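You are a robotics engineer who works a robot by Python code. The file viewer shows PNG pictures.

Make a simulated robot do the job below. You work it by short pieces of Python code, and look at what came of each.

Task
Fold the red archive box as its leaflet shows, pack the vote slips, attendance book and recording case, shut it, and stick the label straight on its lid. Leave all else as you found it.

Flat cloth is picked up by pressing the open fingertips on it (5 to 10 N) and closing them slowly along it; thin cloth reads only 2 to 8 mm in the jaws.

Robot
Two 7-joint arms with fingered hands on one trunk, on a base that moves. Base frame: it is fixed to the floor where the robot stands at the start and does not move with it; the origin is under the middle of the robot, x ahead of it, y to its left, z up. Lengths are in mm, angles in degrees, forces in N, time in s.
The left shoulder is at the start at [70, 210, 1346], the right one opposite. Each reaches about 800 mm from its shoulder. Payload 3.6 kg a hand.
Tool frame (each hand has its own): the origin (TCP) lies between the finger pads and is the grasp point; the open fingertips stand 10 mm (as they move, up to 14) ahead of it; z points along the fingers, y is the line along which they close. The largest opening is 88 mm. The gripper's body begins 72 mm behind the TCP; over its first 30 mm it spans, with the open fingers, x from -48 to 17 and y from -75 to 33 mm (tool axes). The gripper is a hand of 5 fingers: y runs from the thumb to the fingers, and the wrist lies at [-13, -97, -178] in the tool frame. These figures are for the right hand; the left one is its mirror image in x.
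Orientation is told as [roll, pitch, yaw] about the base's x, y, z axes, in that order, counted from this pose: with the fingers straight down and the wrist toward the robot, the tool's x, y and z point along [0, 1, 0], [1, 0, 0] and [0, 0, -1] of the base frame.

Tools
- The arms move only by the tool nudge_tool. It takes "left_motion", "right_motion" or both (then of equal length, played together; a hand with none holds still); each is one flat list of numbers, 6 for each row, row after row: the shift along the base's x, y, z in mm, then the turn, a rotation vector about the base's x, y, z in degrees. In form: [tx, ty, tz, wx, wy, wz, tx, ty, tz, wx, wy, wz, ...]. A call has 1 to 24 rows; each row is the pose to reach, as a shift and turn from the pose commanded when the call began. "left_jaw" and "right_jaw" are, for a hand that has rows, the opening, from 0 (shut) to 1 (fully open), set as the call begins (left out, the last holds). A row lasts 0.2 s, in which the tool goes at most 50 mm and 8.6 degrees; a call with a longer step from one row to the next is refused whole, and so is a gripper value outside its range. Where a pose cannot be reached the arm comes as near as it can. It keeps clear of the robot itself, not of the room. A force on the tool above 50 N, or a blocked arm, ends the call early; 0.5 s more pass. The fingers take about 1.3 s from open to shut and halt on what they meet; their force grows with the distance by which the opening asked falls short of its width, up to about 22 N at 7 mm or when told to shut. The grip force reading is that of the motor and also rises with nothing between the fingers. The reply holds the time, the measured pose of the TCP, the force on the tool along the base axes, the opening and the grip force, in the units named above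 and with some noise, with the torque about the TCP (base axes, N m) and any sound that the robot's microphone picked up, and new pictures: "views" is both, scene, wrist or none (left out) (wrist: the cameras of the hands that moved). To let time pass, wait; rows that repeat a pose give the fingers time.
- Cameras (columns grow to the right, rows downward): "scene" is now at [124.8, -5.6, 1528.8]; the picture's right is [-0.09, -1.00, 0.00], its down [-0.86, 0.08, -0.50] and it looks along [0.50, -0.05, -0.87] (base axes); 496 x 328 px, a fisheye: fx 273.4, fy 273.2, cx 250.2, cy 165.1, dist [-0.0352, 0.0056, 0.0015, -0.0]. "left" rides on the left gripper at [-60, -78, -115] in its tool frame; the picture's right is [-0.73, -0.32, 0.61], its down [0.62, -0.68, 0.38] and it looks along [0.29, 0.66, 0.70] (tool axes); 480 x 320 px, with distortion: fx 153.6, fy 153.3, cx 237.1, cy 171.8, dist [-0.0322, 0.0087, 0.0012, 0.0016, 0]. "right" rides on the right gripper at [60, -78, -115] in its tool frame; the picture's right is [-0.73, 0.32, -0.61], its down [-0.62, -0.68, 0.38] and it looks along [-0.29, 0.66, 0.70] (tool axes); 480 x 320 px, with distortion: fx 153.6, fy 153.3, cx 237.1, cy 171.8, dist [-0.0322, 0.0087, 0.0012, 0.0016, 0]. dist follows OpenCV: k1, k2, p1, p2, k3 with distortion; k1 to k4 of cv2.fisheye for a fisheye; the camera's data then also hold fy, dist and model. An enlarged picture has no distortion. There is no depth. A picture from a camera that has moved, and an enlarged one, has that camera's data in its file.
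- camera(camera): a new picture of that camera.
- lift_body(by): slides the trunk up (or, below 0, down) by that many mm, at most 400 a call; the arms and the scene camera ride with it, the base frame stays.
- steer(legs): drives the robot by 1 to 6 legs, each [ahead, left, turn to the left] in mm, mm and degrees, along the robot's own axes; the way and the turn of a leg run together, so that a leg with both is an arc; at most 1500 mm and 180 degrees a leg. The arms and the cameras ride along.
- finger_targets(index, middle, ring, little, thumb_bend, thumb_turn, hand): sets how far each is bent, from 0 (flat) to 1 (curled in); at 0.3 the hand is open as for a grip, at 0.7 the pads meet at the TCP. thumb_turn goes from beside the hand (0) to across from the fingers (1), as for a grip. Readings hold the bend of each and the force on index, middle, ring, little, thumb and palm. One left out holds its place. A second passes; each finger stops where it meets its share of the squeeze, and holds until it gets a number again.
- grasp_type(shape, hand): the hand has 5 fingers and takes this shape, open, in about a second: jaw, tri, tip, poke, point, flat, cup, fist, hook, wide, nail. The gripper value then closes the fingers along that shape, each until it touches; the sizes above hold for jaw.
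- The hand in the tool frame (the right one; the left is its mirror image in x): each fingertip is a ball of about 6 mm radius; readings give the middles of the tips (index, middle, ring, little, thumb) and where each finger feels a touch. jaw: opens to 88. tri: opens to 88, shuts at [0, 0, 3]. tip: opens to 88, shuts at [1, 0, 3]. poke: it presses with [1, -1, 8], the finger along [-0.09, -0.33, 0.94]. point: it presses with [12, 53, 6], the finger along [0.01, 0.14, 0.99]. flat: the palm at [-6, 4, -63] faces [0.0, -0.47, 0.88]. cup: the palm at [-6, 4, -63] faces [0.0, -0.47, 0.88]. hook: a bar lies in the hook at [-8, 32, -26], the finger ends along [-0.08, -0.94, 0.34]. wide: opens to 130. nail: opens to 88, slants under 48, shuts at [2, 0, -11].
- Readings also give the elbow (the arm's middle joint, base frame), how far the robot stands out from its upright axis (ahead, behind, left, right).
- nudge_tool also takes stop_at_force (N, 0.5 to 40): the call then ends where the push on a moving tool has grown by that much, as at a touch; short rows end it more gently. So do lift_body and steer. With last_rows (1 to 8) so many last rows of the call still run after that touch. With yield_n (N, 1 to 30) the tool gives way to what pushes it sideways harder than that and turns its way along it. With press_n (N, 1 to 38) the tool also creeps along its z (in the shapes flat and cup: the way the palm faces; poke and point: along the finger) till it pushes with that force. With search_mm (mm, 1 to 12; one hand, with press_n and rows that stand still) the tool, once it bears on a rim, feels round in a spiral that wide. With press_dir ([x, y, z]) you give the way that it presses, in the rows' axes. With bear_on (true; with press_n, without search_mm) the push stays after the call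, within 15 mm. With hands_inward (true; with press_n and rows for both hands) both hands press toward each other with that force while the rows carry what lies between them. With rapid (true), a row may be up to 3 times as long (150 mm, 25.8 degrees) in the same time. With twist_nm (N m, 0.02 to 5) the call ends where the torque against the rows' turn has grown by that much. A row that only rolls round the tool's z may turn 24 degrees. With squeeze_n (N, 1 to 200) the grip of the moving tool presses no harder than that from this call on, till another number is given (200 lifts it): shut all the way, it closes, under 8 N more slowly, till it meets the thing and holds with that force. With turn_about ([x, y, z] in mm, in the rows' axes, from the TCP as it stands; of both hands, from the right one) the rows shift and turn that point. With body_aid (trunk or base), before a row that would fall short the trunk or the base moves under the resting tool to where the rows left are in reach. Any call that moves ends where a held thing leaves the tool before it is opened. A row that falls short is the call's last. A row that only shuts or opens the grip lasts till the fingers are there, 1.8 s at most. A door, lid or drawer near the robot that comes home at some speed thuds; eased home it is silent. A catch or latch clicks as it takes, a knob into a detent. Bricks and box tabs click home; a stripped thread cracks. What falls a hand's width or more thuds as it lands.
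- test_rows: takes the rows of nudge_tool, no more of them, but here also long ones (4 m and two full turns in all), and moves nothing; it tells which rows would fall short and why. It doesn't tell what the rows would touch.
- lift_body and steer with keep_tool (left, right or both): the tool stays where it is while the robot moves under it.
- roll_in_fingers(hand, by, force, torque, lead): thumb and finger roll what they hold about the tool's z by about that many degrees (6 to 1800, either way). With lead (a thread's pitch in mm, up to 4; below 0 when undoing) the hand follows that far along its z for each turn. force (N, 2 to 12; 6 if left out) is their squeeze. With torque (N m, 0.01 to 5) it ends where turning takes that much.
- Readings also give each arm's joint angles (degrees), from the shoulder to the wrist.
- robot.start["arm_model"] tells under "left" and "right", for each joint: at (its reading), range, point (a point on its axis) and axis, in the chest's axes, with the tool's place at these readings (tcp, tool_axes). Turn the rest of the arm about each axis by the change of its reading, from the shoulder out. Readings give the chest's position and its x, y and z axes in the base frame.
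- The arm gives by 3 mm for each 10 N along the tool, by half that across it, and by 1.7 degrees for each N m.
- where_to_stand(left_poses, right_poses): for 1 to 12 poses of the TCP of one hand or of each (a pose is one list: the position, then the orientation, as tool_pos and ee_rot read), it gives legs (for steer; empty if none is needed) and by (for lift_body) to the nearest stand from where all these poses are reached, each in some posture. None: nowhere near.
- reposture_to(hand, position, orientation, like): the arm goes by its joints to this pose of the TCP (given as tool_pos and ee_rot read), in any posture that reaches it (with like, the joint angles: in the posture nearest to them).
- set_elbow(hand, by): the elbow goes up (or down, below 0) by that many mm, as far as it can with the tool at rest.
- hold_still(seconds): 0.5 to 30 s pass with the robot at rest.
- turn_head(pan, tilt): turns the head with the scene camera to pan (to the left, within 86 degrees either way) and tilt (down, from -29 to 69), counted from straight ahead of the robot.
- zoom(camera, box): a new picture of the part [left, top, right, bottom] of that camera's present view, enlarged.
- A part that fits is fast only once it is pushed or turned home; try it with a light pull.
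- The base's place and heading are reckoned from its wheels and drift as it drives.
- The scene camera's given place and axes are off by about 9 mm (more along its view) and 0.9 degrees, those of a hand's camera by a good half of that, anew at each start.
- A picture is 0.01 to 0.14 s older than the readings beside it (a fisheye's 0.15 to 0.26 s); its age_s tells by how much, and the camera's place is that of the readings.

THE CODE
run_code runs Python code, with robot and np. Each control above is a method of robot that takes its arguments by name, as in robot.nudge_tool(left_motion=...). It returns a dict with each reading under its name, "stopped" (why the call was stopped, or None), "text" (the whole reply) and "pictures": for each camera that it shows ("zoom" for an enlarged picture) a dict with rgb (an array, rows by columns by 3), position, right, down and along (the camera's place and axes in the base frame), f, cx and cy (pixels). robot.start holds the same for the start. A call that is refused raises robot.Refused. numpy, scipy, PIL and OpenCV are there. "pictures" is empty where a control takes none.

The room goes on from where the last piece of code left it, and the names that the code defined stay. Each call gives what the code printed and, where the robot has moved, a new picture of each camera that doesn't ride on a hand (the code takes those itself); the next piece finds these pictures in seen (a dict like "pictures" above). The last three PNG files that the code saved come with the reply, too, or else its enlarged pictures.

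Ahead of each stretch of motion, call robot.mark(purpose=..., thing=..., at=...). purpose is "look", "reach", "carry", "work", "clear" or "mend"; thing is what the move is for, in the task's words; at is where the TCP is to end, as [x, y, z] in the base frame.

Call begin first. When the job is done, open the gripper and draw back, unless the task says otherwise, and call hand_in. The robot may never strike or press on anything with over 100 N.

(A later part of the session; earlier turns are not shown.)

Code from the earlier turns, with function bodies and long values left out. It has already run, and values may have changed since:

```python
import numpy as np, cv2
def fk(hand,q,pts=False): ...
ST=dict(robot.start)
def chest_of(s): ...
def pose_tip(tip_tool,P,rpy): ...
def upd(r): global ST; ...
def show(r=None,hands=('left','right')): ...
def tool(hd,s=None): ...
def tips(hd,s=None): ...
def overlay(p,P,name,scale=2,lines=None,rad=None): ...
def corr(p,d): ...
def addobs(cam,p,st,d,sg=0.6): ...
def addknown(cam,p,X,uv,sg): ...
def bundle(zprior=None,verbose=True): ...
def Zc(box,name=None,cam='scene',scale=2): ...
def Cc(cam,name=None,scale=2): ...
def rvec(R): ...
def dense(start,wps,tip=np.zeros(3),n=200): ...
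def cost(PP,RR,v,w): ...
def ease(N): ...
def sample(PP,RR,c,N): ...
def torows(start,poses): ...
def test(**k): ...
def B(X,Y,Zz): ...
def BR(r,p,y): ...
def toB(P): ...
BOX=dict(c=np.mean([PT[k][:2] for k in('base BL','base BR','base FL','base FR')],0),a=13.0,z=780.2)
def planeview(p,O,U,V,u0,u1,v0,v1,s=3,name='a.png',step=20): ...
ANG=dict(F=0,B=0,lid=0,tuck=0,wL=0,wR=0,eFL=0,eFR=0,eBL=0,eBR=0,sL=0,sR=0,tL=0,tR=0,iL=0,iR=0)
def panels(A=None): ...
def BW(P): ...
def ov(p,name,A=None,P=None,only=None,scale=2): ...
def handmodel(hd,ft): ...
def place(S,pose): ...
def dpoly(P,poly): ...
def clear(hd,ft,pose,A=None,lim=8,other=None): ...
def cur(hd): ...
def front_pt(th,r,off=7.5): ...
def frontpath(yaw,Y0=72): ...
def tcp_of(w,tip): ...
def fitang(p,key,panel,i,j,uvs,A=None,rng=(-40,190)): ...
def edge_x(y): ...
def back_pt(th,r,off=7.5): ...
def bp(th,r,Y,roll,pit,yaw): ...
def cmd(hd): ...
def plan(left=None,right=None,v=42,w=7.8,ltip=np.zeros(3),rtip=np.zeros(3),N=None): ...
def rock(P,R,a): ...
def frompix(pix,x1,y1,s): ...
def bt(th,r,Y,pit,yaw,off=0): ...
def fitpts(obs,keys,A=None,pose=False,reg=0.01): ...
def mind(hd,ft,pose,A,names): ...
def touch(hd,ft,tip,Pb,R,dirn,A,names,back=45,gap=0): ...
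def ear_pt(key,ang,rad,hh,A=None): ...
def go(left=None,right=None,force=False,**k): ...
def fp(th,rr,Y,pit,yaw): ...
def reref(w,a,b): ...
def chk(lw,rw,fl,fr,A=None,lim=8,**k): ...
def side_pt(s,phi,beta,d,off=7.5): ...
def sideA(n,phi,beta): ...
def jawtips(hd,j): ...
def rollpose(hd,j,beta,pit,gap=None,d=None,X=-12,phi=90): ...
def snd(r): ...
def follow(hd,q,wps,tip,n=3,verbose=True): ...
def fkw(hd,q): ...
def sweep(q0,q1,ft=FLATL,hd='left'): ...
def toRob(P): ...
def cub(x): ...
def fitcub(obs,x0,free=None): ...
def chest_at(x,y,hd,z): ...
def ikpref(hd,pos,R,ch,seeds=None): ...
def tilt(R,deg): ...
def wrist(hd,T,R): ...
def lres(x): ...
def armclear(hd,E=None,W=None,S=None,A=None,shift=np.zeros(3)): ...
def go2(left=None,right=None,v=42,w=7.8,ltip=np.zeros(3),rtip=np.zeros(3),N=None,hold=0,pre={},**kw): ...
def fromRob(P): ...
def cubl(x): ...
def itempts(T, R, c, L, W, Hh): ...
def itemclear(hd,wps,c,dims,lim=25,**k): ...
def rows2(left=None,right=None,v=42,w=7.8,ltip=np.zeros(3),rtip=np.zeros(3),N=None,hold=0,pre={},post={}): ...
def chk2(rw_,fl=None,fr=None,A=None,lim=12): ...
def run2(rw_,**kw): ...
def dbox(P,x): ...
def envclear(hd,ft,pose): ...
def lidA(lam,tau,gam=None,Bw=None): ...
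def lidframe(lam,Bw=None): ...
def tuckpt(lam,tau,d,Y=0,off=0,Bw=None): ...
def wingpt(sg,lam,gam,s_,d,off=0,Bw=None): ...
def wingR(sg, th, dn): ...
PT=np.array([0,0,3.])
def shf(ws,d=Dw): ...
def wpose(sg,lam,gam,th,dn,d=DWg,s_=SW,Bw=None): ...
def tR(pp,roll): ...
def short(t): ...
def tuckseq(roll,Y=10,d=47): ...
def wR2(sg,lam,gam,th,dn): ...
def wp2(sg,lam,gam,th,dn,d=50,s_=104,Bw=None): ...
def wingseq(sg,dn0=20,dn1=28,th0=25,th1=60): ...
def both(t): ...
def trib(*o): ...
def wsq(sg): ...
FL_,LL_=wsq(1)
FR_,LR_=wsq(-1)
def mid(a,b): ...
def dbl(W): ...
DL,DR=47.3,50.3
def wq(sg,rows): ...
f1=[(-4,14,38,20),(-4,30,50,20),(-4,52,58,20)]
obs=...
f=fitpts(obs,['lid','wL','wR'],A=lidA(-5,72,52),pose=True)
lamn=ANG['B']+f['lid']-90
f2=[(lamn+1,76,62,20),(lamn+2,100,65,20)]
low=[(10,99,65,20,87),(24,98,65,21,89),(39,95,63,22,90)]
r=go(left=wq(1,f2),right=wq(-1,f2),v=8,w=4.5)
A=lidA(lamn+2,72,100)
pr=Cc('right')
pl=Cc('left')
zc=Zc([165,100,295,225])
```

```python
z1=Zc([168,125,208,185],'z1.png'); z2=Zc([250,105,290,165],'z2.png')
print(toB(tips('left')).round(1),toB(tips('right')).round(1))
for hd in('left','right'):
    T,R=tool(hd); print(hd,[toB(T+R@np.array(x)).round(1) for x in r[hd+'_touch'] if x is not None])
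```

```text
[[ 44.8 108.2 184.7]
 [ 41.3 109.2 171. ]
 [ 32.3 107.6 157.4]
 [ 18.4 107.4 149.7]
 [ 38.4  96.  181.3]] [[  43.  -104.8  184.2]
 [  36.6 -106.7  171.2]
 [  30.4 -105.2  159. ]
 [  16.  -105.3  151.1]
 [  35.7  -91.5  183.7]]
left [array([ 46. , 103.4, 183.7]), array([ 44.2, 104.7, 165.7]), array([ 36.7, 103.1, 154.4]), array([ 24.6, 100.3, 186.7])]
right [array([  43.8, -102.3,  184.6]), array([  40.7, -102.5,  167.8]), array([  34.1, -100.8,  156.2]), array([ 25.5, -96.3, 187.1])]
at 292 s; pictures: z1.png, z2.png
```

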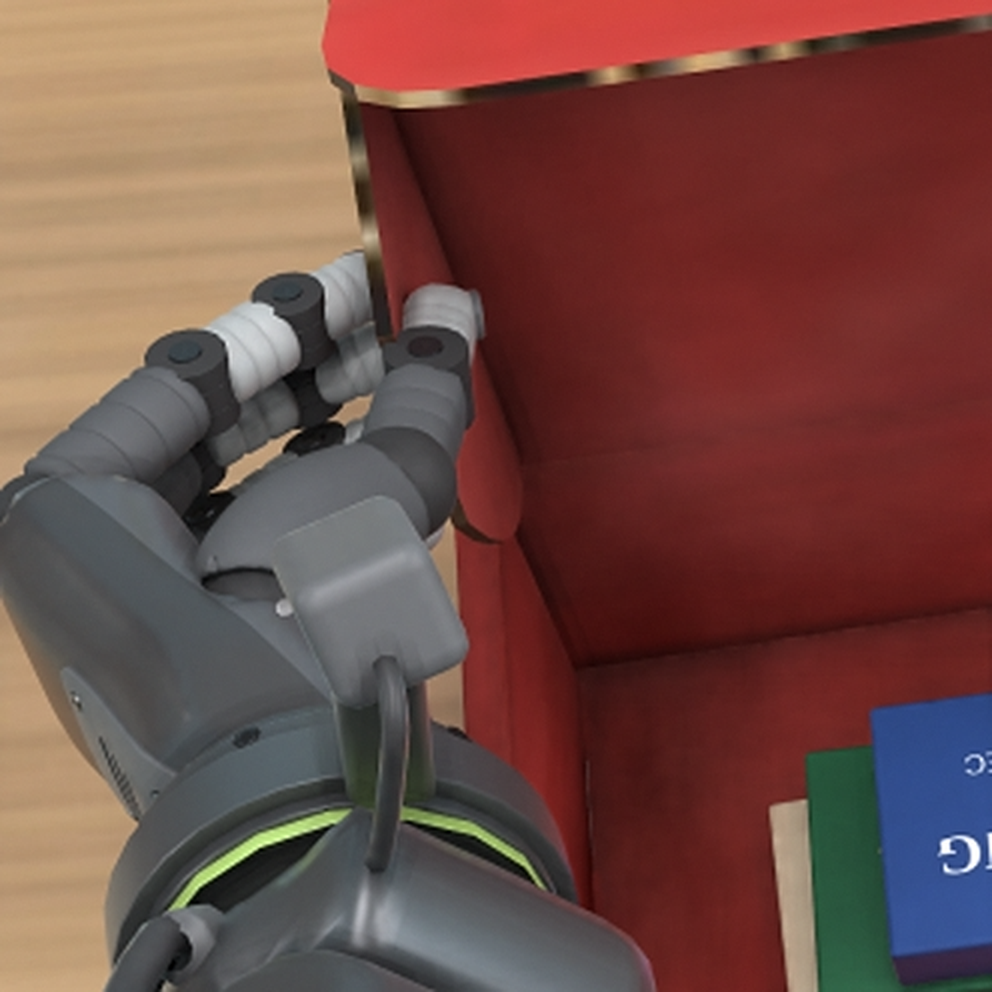

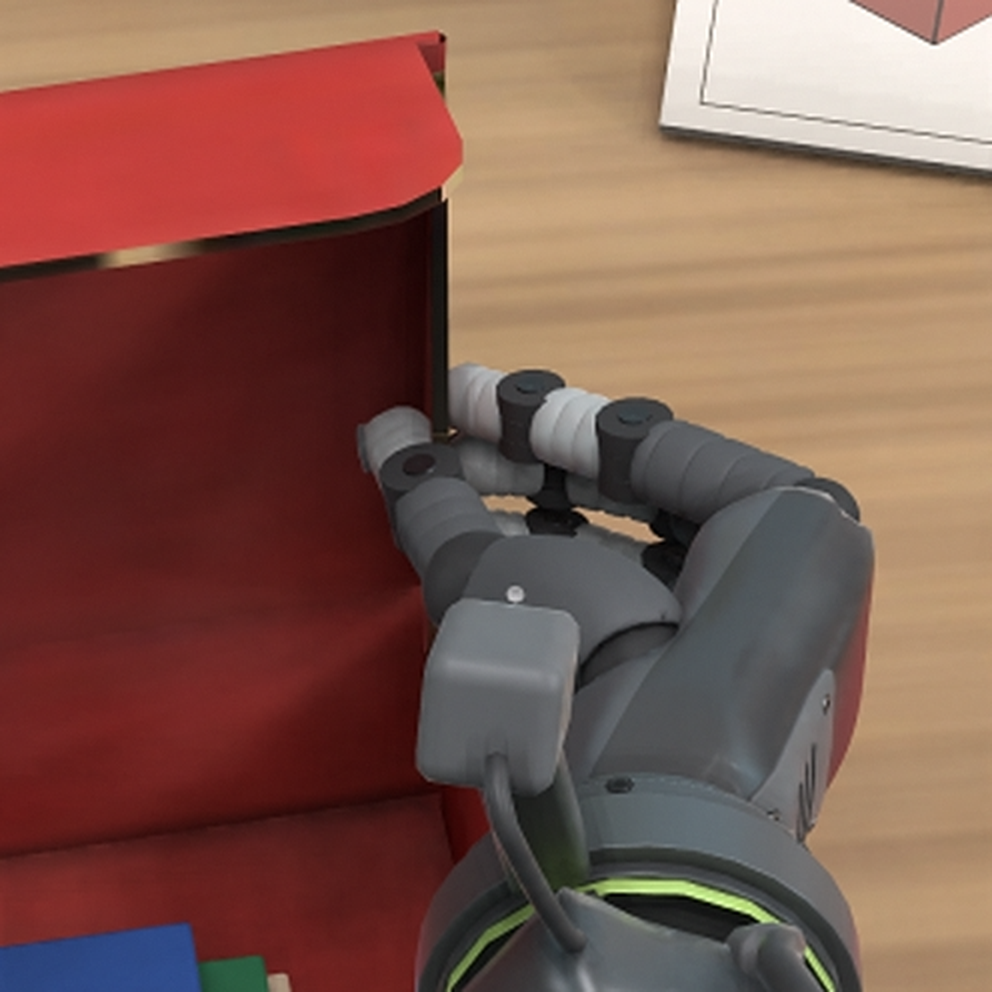

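```python
obs=[(zc,(92,139),'lid',2),(zc,(775,46),'lid',1),(z1,(386,338),'wL',5),(z2,(440,434),'wR',5),(z1,(355,140),'wL',5,6),(z2,(440,250),'wR',5,6),(zc,(450,790),'F',1,2),(zc,(660,757),'F',1,2),(zc,(400,861),'F',3,0),(zc,(700,813),'F',3,0),(z1,(463,680),'sL',2,3)]
Bk=dict(BOX); f=fitpts(obs,['lid','wL','wR','F'],A=lidA(-4,72,98),pose=True)
ov(z1,'z1.png',f); ov(z2,'z2.png',f); ov(zc,'o.png',f)
print(toB(tool('left')[0]),toB(tool('right')[0]))
```

```text
{'lid': 1.3, 'wL': 92.6, 'wR': 99.7, 'F': 85.7} res [ 1.1  0.9 -1.2  1.1 -0.2 -0.9  0.2 -0.4 -0.2  0.4  0.1 -0.1  0.1  0.2  0.4] {'c': array([620.9, 362. ]), 'a': np.float64(0.19271067772138661), 'z': 780.2}
[ 41.3 107.7 180.8] [ 38.8 -99.9 182.4]
at 292 s; pictures: z1.png, z2.png, o.png
```

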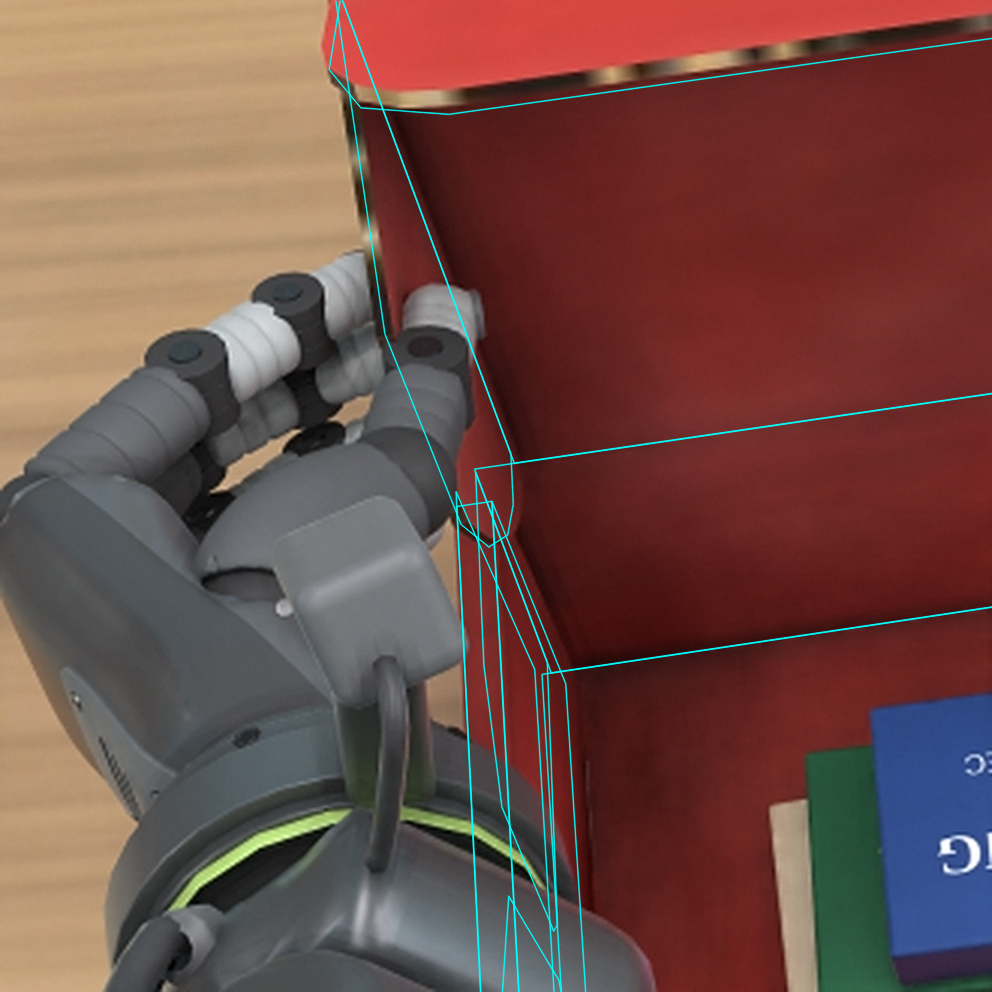

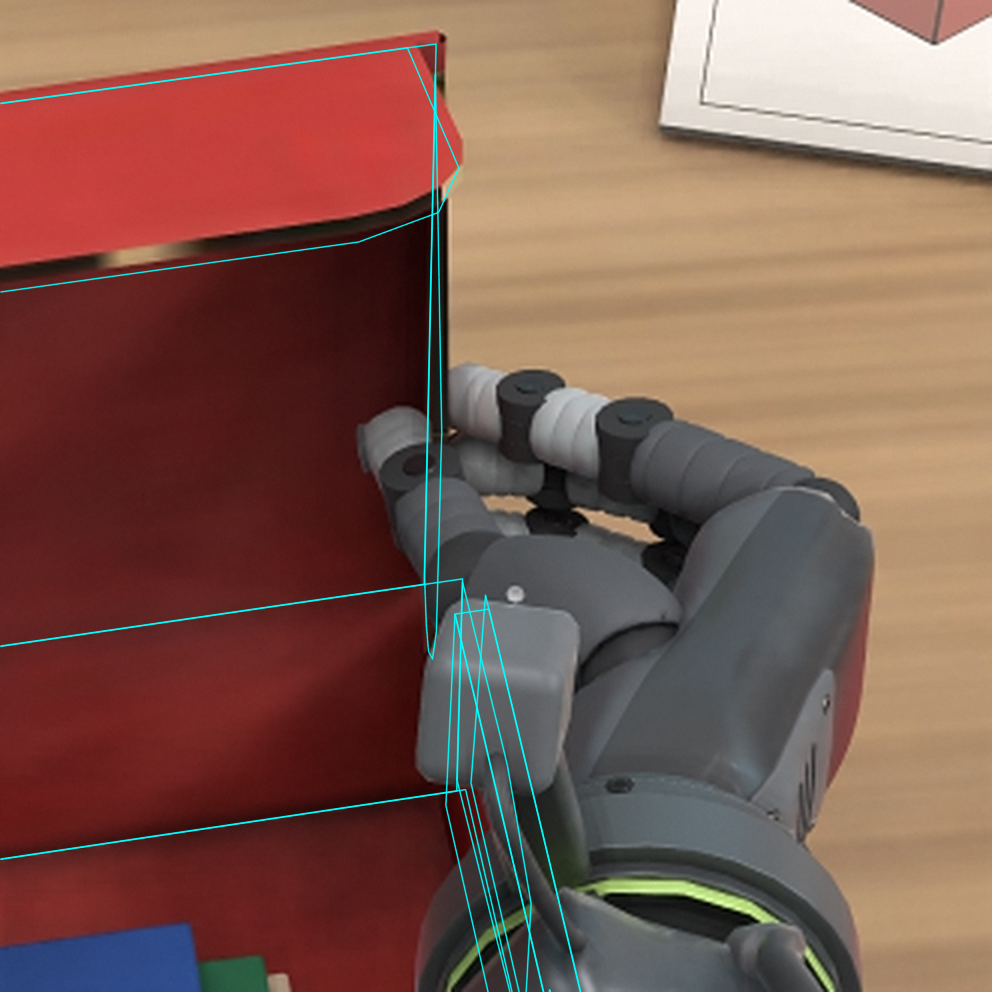

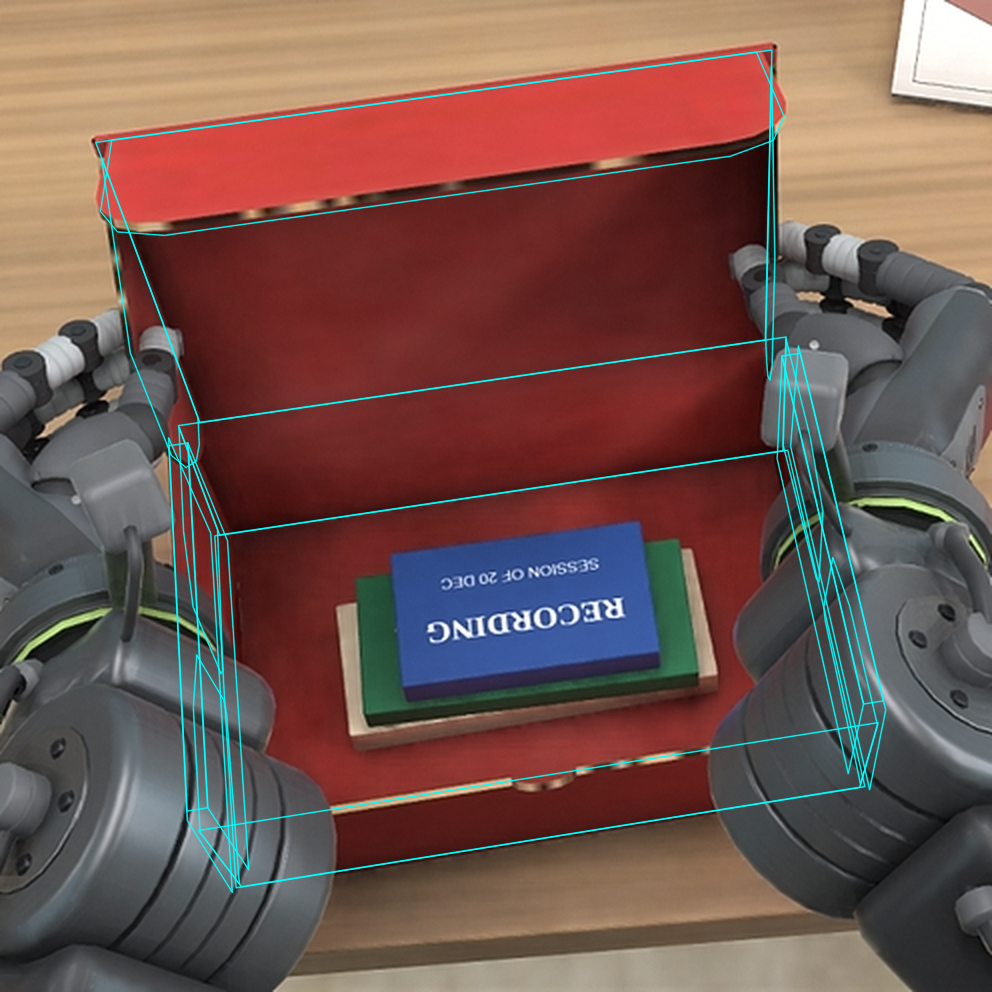

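```python
ANG.update(F=85.5,lid=1.3)
def wq2(sg,rows,dg=0): return [wp2(sg,x[0],x[1]+dg,x[2],x[3],d=DL if sg>0 else DR,s_=104.5,Bw=x[4]) for x in rows]
low=[(2,101,67,18,85),(12,101,68,15,87),(23,100,68,13,89)]; low2=[(31,98,68,12,90),(40,95,67,12,90)]
for x,a,c in zip(low+low2,wq2(1,low+low2),wq2(-1,low+low2,1.5)):
    A=lidA(x[0],72,x[1],x[4]); print(x,toB(a[0]).round(),toB(c[0]).round(),clear('left',ST['left_fingertips'],a,A,lim=12,other=place(handmodel('right',ST['right_fingertips']),c)))
print(both(robot.test_rows(left_motion=torows(cmd('left'),dbl(wq2(1,low+low2))),right_motion=torows(cmd('right'),dbl(wq2(-1,low+low2,1.5))))['text']))
robot.mark(purpose='work',thing='lid of the red archive box',at=wq2(1,low2)[-1][0].round().tolist())
r=go(left=wq2(1,low),right=wq2(-1,low,1.5),v=8,w=4)
print(toB(tool('left')[0]),toB(tool('right')[0]),r['left_torque'],r['right_torque'])
A=lidA(23,72,98,89); pr=Cc('right'); ov(pr,'r.png',A); pl=Cc('left'); ov(pl,'l.png',A); zc=Zc([165,110,295,235]); ov(zc,'o.png',A)
```

```text
(2, 101, 67, 18, 85) [ 29. 100. 177.] [ 26. -98. 177.] wL:idx=-4 wL:mid=-2 wL:ring=-2 wL:lit=3 wL:thb=-2 wL:idxS=8 wL:ringS=12 wL:litS=12 wL:thbS=1 other:wrist-wrist=78
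(12, 101, 68, 15, 87) [  9. 100. 167.] [  6. -98. 166.] wL:idx=-4 wL:mid=-2 wL:ring=-1 wL:lit=6 wL:thb=-1 wL:idxS=8 wL:thbS=1 other:wrist-wrist=74
(23, 100, 68, 13, 89) [-10. 101. 152.] [-13. -99. 151.] wL:idx=-4 wL:mid=-1 wL:ring=-1 wL:lit=9 wL:thb=-1 wL:idxS=8 wL:thbS=0 other:wrist-wrist=77
(31, 98, 68, 12, 90) [-22. 103. 139.] [ -24. -101.  138.] wL:idx=-4 wL:mid=-1 wL:ring=0 wL:lit=12 wL:thb=-1 wL:idxS=7 wL:thbS=1 other:wrist-wrist=81
(40, 95, 67, 12, 90) [-31. 105. 124.] [ -33. -104.  122.] wL:idx=-4 wL:mid=-1 wL:ring=0 wL:thb=-1 wL:idxS=8 wL:thbS=2 eFL:lit=10 eFL:litS=10 sL:lit=7 sL:litS=7 tL:lit=7 tL:litS=7 iL:lit=8 iL:litS=9 other:wrist-wrist=92
ok
t 294.3 stopped: None
  left [608.9, 464.8, 934.8] [-78.9, 6.5, 68.8] F [1.4, 5.3, 1.0] w 0.9 ff [6.9, 7.1, 2.6, 0.0, 13.1, 0.0]
  right [607.8, 261.2, 934.8] [79.5, 7.1, -67.8] F [-0.6, -6.1, 5.1] w 0.1 ff [14.3, 3.3, 0.4, 0.1, 12.1, 0.0]
   left joints allow a turn about the tool's z of: [260.0, -110.0] | right joints allow a turn about the tool's z of: [120.0, -260.0]
[-11.6 102.9 154.6] [ -13.4 -100.7  154.6] [0.19, -0.18, 0.28] [-0.08, -0.14, -0.32]
at 294 s; pictures: scene, r.png, l.png, o.png
```

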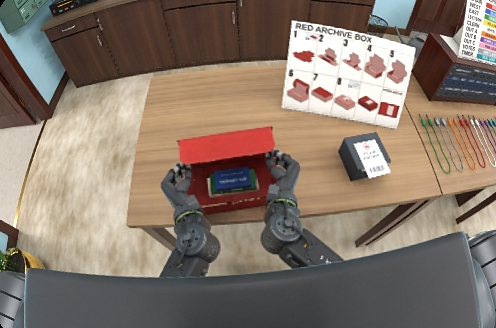

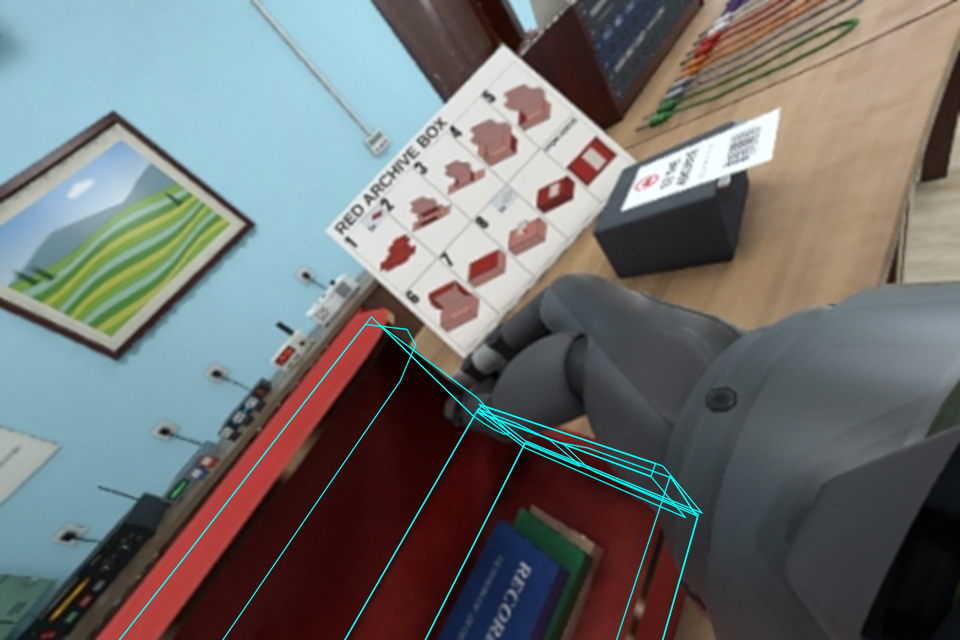

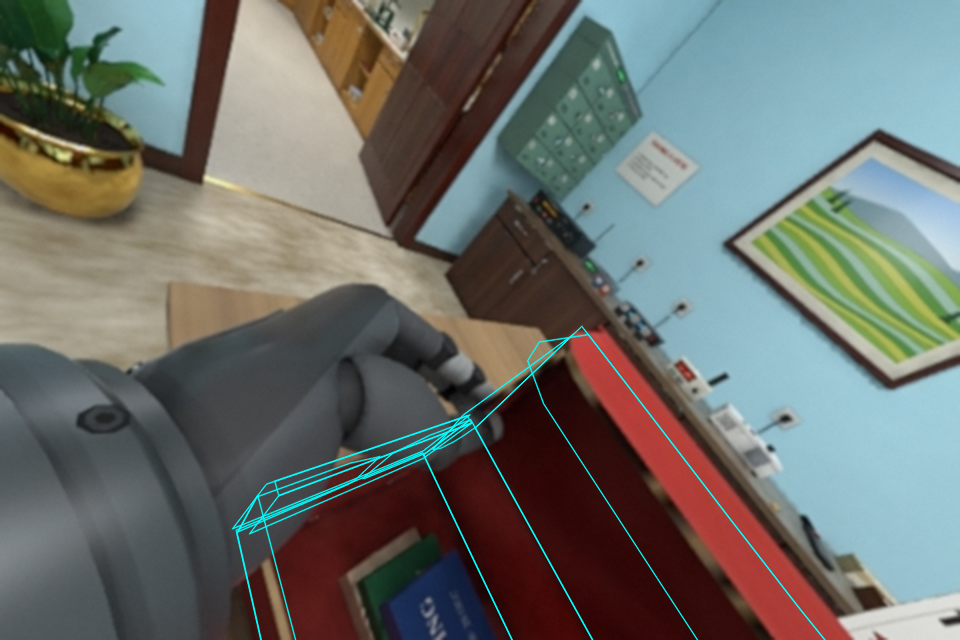

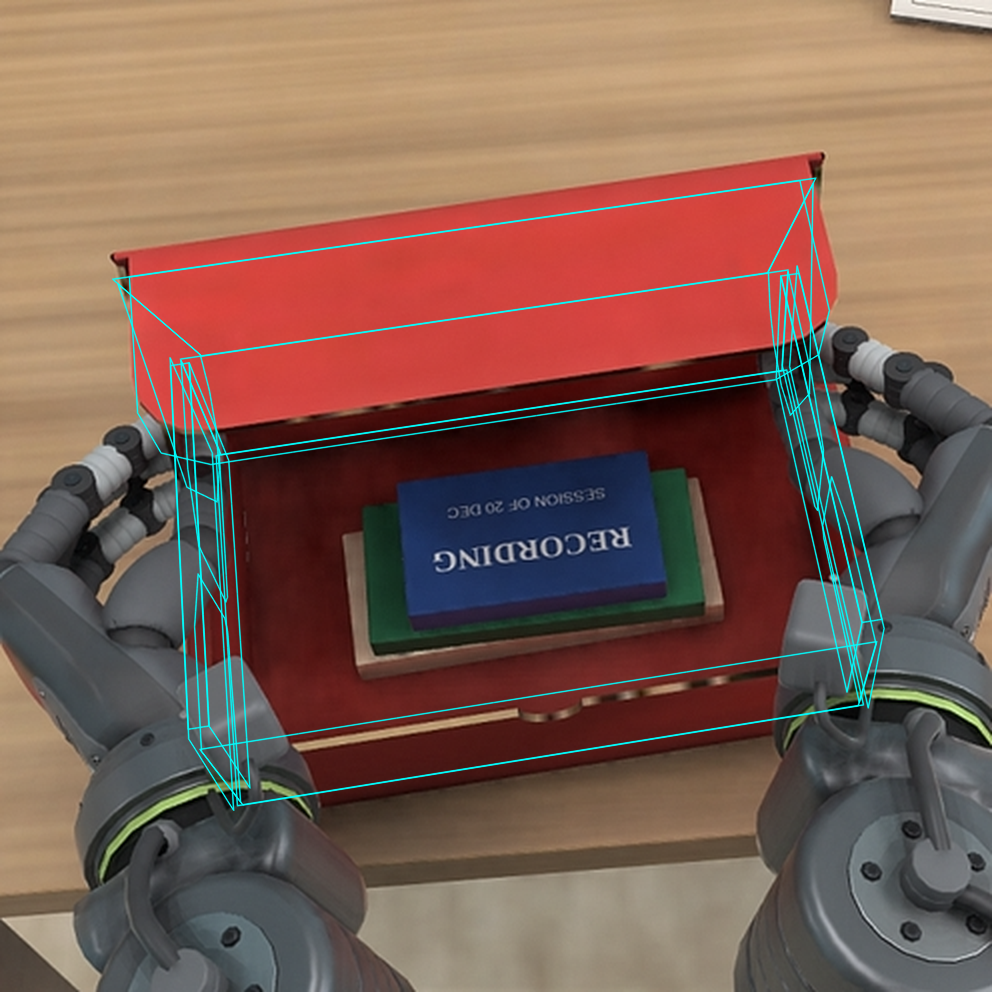

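```python
obs=[(zc,(112,257),'lid',2),(zc,(823,155),'lid',1),(zc,(400,733),'F',1,2),(zc,(700,685),'F',1,2),(zc,(380,793),'F',3,0),(zc,(700,744),'F',3,0),(zc,(350,411),'tuck',3,4),(zc,(700,359),'tuck',3,4)]
f=fitpts(obs,['lid','tuck','F'],A=lidA(20,72,98,89),pose=True); lamn=89+f['lid']-90
L_,s_,n_=lidframe(lamn,89)
for hd in('left','right'):
    T,R=tool(hd); P=toB(T+R@PT); print(hd,P.round(1),'s',round((P-L_)@s_,1),'d',round((P-L_)@n_,1))
```

```text
{'lid': 19.8, 'tuck': 71.2, 'F': 84.8} res [ 1.1 -0.3 -1.1  0.4 -0.1  0.1 -0.5  0.3 -0.   0. ] {'c': array([616.1, 359.9]), 'a': np.float64(0.09383920491213293), 'z': 780.2}
left [ -4.3 103.8 154. ] s 102.2 d 50.3
right [ -5.8 -97.5 154.1] s 102.7 d 51.7
at 294 s; pictures: none, as the robot has not moved
```

```python
def wq3(sg,rows): return [wp2(sg,x[0],x[1],x[2],x[3],d=50.5 if sg>0 else 51.5,s_=102.4,Bw=x[4]) for x in rows]
low2=[(31,100,68,14,89),(44,97,68,17,90)]
for x,a,c in zip(low2,wq3(1,low2),wq3(-1,low2)):
    A=lidA(x[0]-1.5,71,x[1],x[4]); print(x,toB(a[0]).round(),toB(c[0]).round(),clear('left',ST['left_fingertips'],a,A,lim=12,other=place(handmodel('right',ST['right_fingertips']),c)))
r=go(left=wq3(1,low2),right=wq3(-1,low2),v=8,w=4)
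print(toB(tool('left')[0]),toB(tool('right')[0]),r['left_torque'],r['right_torque'],ST['left_joint angles'],ST['right_joint angles'])
A=lidA(42,71,95,90); pr=Cc('right'); ov(pr,'r.png',A); pl=Cc('left'); ov(pl,'l.png',A); zc=Zc([165,115,295,240]); ov(zc,'o.png',A)
```

```text
(31, 100, 68, 14, 89) [-22. 100. 136.] [ -23. -100.  136.] wL:idx=-2 wL:mid=-1 wL:ring=2 wL:thb=-4 wL:idxS=9 wL:thbS=1 other:wrist-wrist=80
(44, 97, 68, 17, 90) [-35. 103. 113.] [ -36. -103.  112.] wL:idx=-2 wL:mid=-1 wL:ring=5 wL:thb=-4 wL:idxS=9 wL:thbS=0 eFL:ring=10 eFL:lit=1 eFL:ringS=10 eFL:litS=1 sL:ring=8 sL:lit=-2 sL:ringS=8 sL:litS=-2 tL:ring=8 tL:lit=-2 tL:ringS=8 tL:litS=-2 iL:ring=8 iL:lit=-2 iL:ringS=10 iL:litS=0 other:wrist-wrist=87
t 296.5 stopped: None
  left [580.4, 462.1, 894.4] [-75.0, 7.3, 67.6] F [2.0, 2.1, 1.3] w 0.0 ff [5.8, 6.1, 0.1, 0.6, 13.0, 0.1]
  right [579.9, 255.4, 893.9] [75.3, 7.7, -68.0] F [-0.4, -3.0, 3.5] w 0.0 ff [9.5, 1.6, 0.1, 1.4, 9.7, 0.0]
   left joints allow a turn about the tool's z of: [260.0, -120.0] | right joints allow a turn about the tool's z of: [120.0, -260.0]
[-35.5 102.3 114.2] [ -36.4 -104.4  113.7] [0.14, -0.12, 0.15] [-0.03, -0.04, -0.12] [-24.6, 9.3, -29.8, 111.2, -76.9, -49.5, 168.7] [-15.8, 14.8, -40.6, 108.4, -71.4, -54.1, 169.1]
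at 297 s; pictures: scene, r.png, l.png, o.png
```

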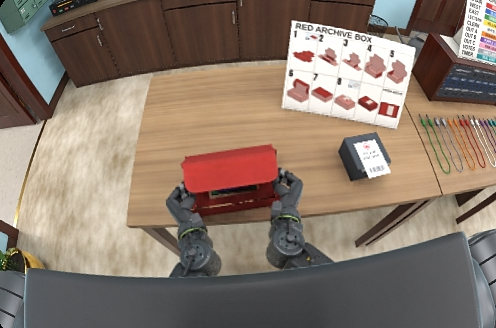

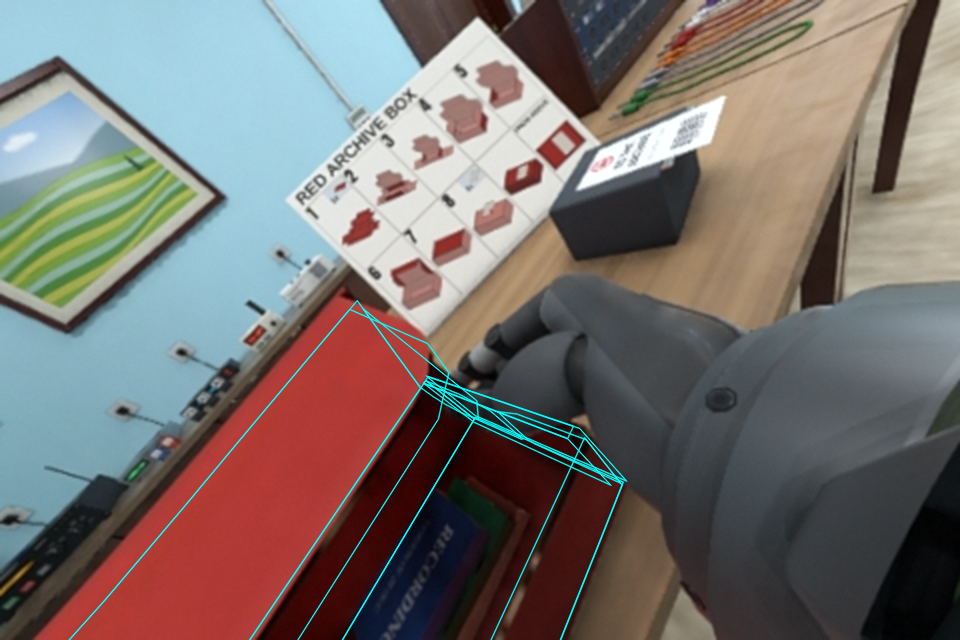

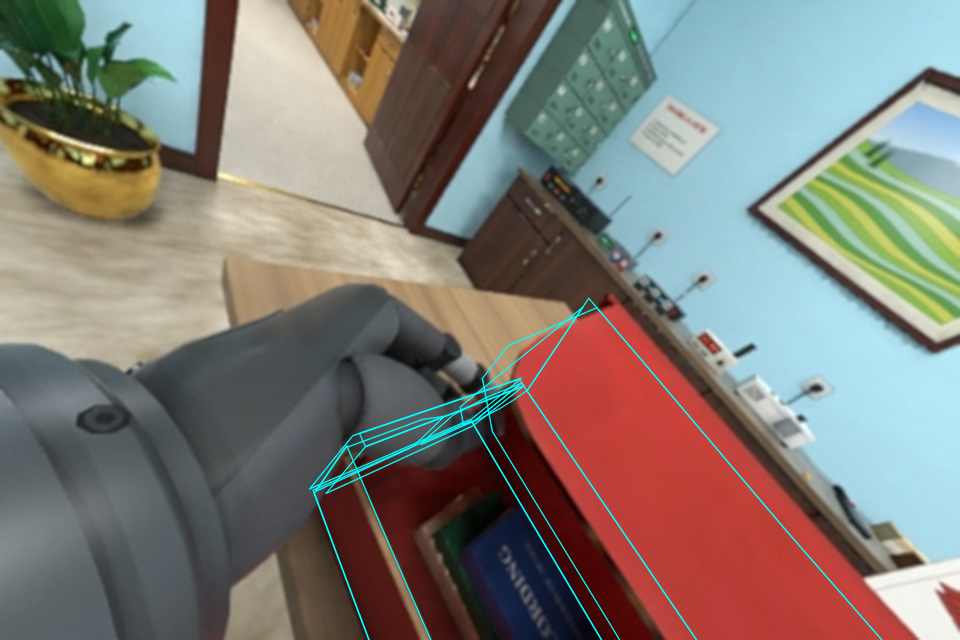

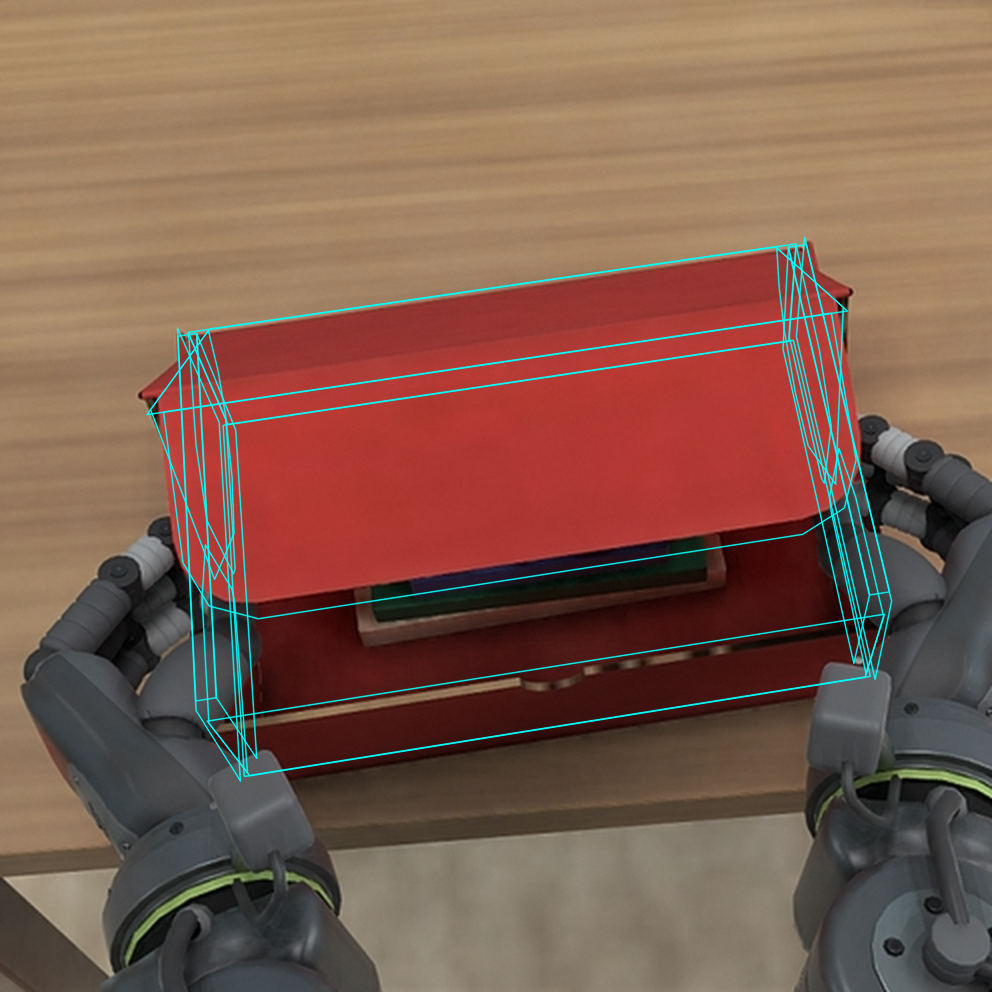

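```python
obs=[(zc,(140,396),'lid',2),(zc,(851,291),'lid',1),(zc,(400,701),'F',1,2),(zc,(700,654),'F',1,2),(zc,(380,766),'F',3,0),(zc,(700,715),'F',3,0),(zc,(350,588),'tuck',3,4),(zc,(700,535),'tuck',3,4),(zc,(300,319),'B',1,2),(zc,(700,259),'B',1,2),(zc,(806,240),'sR',2)]
f=fitpts(obs,['lid','tuck','F','B'],A=lidA(40,72,95,89),pose=True); ANG.update(f); ANG.update(wL=93,wR=93); lamn=f['B']+f['lid']-90; print(lamn)
ov(zc,'o.png')
ftJ=jawtips('left',0.52); FT=(ftJ[0]+ftJ[1])/2; TH=ftJ[4]; span=np.linalg.norm((FT-TH)[1:]); print(span)
def lidpt(lam,s_,off,Bw): L,s,n=lidframe(lam,Bw); return L+s_*s-off*n
def grip2(lam,tau,d,Bw,yaw=0):
    """thumb on the tuck flap at d, fingers on the lid"""
    th=tuckpt(lam,tau,d,0,8.3,Bw); ss=np.arange(80,146,0.1); F=np.array([lidpt(lam,x,7.5,Bw) for x in ss])
    k=np.argmin(np.abs(np.linalg.norm(F-th,axis=1)-span)); v=F[k]-th
    pit=-np.degrees(np.arctan2(v[2],v[0])); R=BR(0,pit,0)
    return (B(*th)-R@TH,R),round(ss[k],1),round(pit,1)
for x in[(lamn,74,36,ANG['B']),(lamn,84,39,ANG['B']),(50,98,43,88),(58,106,44,87),(68,106,44,87)]:
    w_,s_,pit=grip2(*x); print(x,toB(w_[0]).round(1),s_,pit,clear('left',ftJ,w_,lidA(x[0],x[1],90,x[3]),lim=10,other=cur('right')))
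```

```text
{'lid': 41.4, 'tuck': 75.7, 'F': 85.5, 'B': 88.0} res [ 1.4  0.6 -1.3  0.3  0.3 -0.3  0.4  0.9 -0.1 -0.8  0.2  0.3  0.1  1.5] {'c': array([612.2, 359.4]), 'a': np.float64(0.3258193663898794), 'z': 780.2}
39.400000000000006
58.26308951643399
(39.400000000000006, 74, 36, 88.0) [-22.7   0.  179. ] 122.4 7.5 lid:idx=-1 lid:mid=0 lid:ring=2 lid:lit=10 tuck:thb=0 other:cam-cam=77
(39.400000000000006, 84, 39, 88.0) [-23.6   0.  175.3] 122.8 -0.6 lid:idx=-1 lid:mid=0 lid:ring=2 lid:lit=8 tuck:thb=0 other:cam-cam=55
(50, 98, 43, 88) [-38.5   0.  149. ] 121.5 -21.6 lid:idx=-1 lid:mid=0 lid:ring=1 lid:lit=6 lid:idxS=9 tuck:thb=0 other:cam-cam=-16
(58, 106, 44, 87) [-42.2  -0.  128.7] 116.7 -31.3 lid:idx=-1 lid:mid=0 lid:ring=1 lid:lit=6 lid:idxS=9 tuck:thb=0 other:cam-wrist=-8
(68, 106, 44, 87) [-50.    0.  106.9] 116.7 -41.3 F:thb=6 lid:idx=-1 lid:mid=0 lid:ring=1 lid:lit=6 lid:idxS=9 tuck:thb=0 other:cam-flange=-23
at 297 s; pictures: o.png
```

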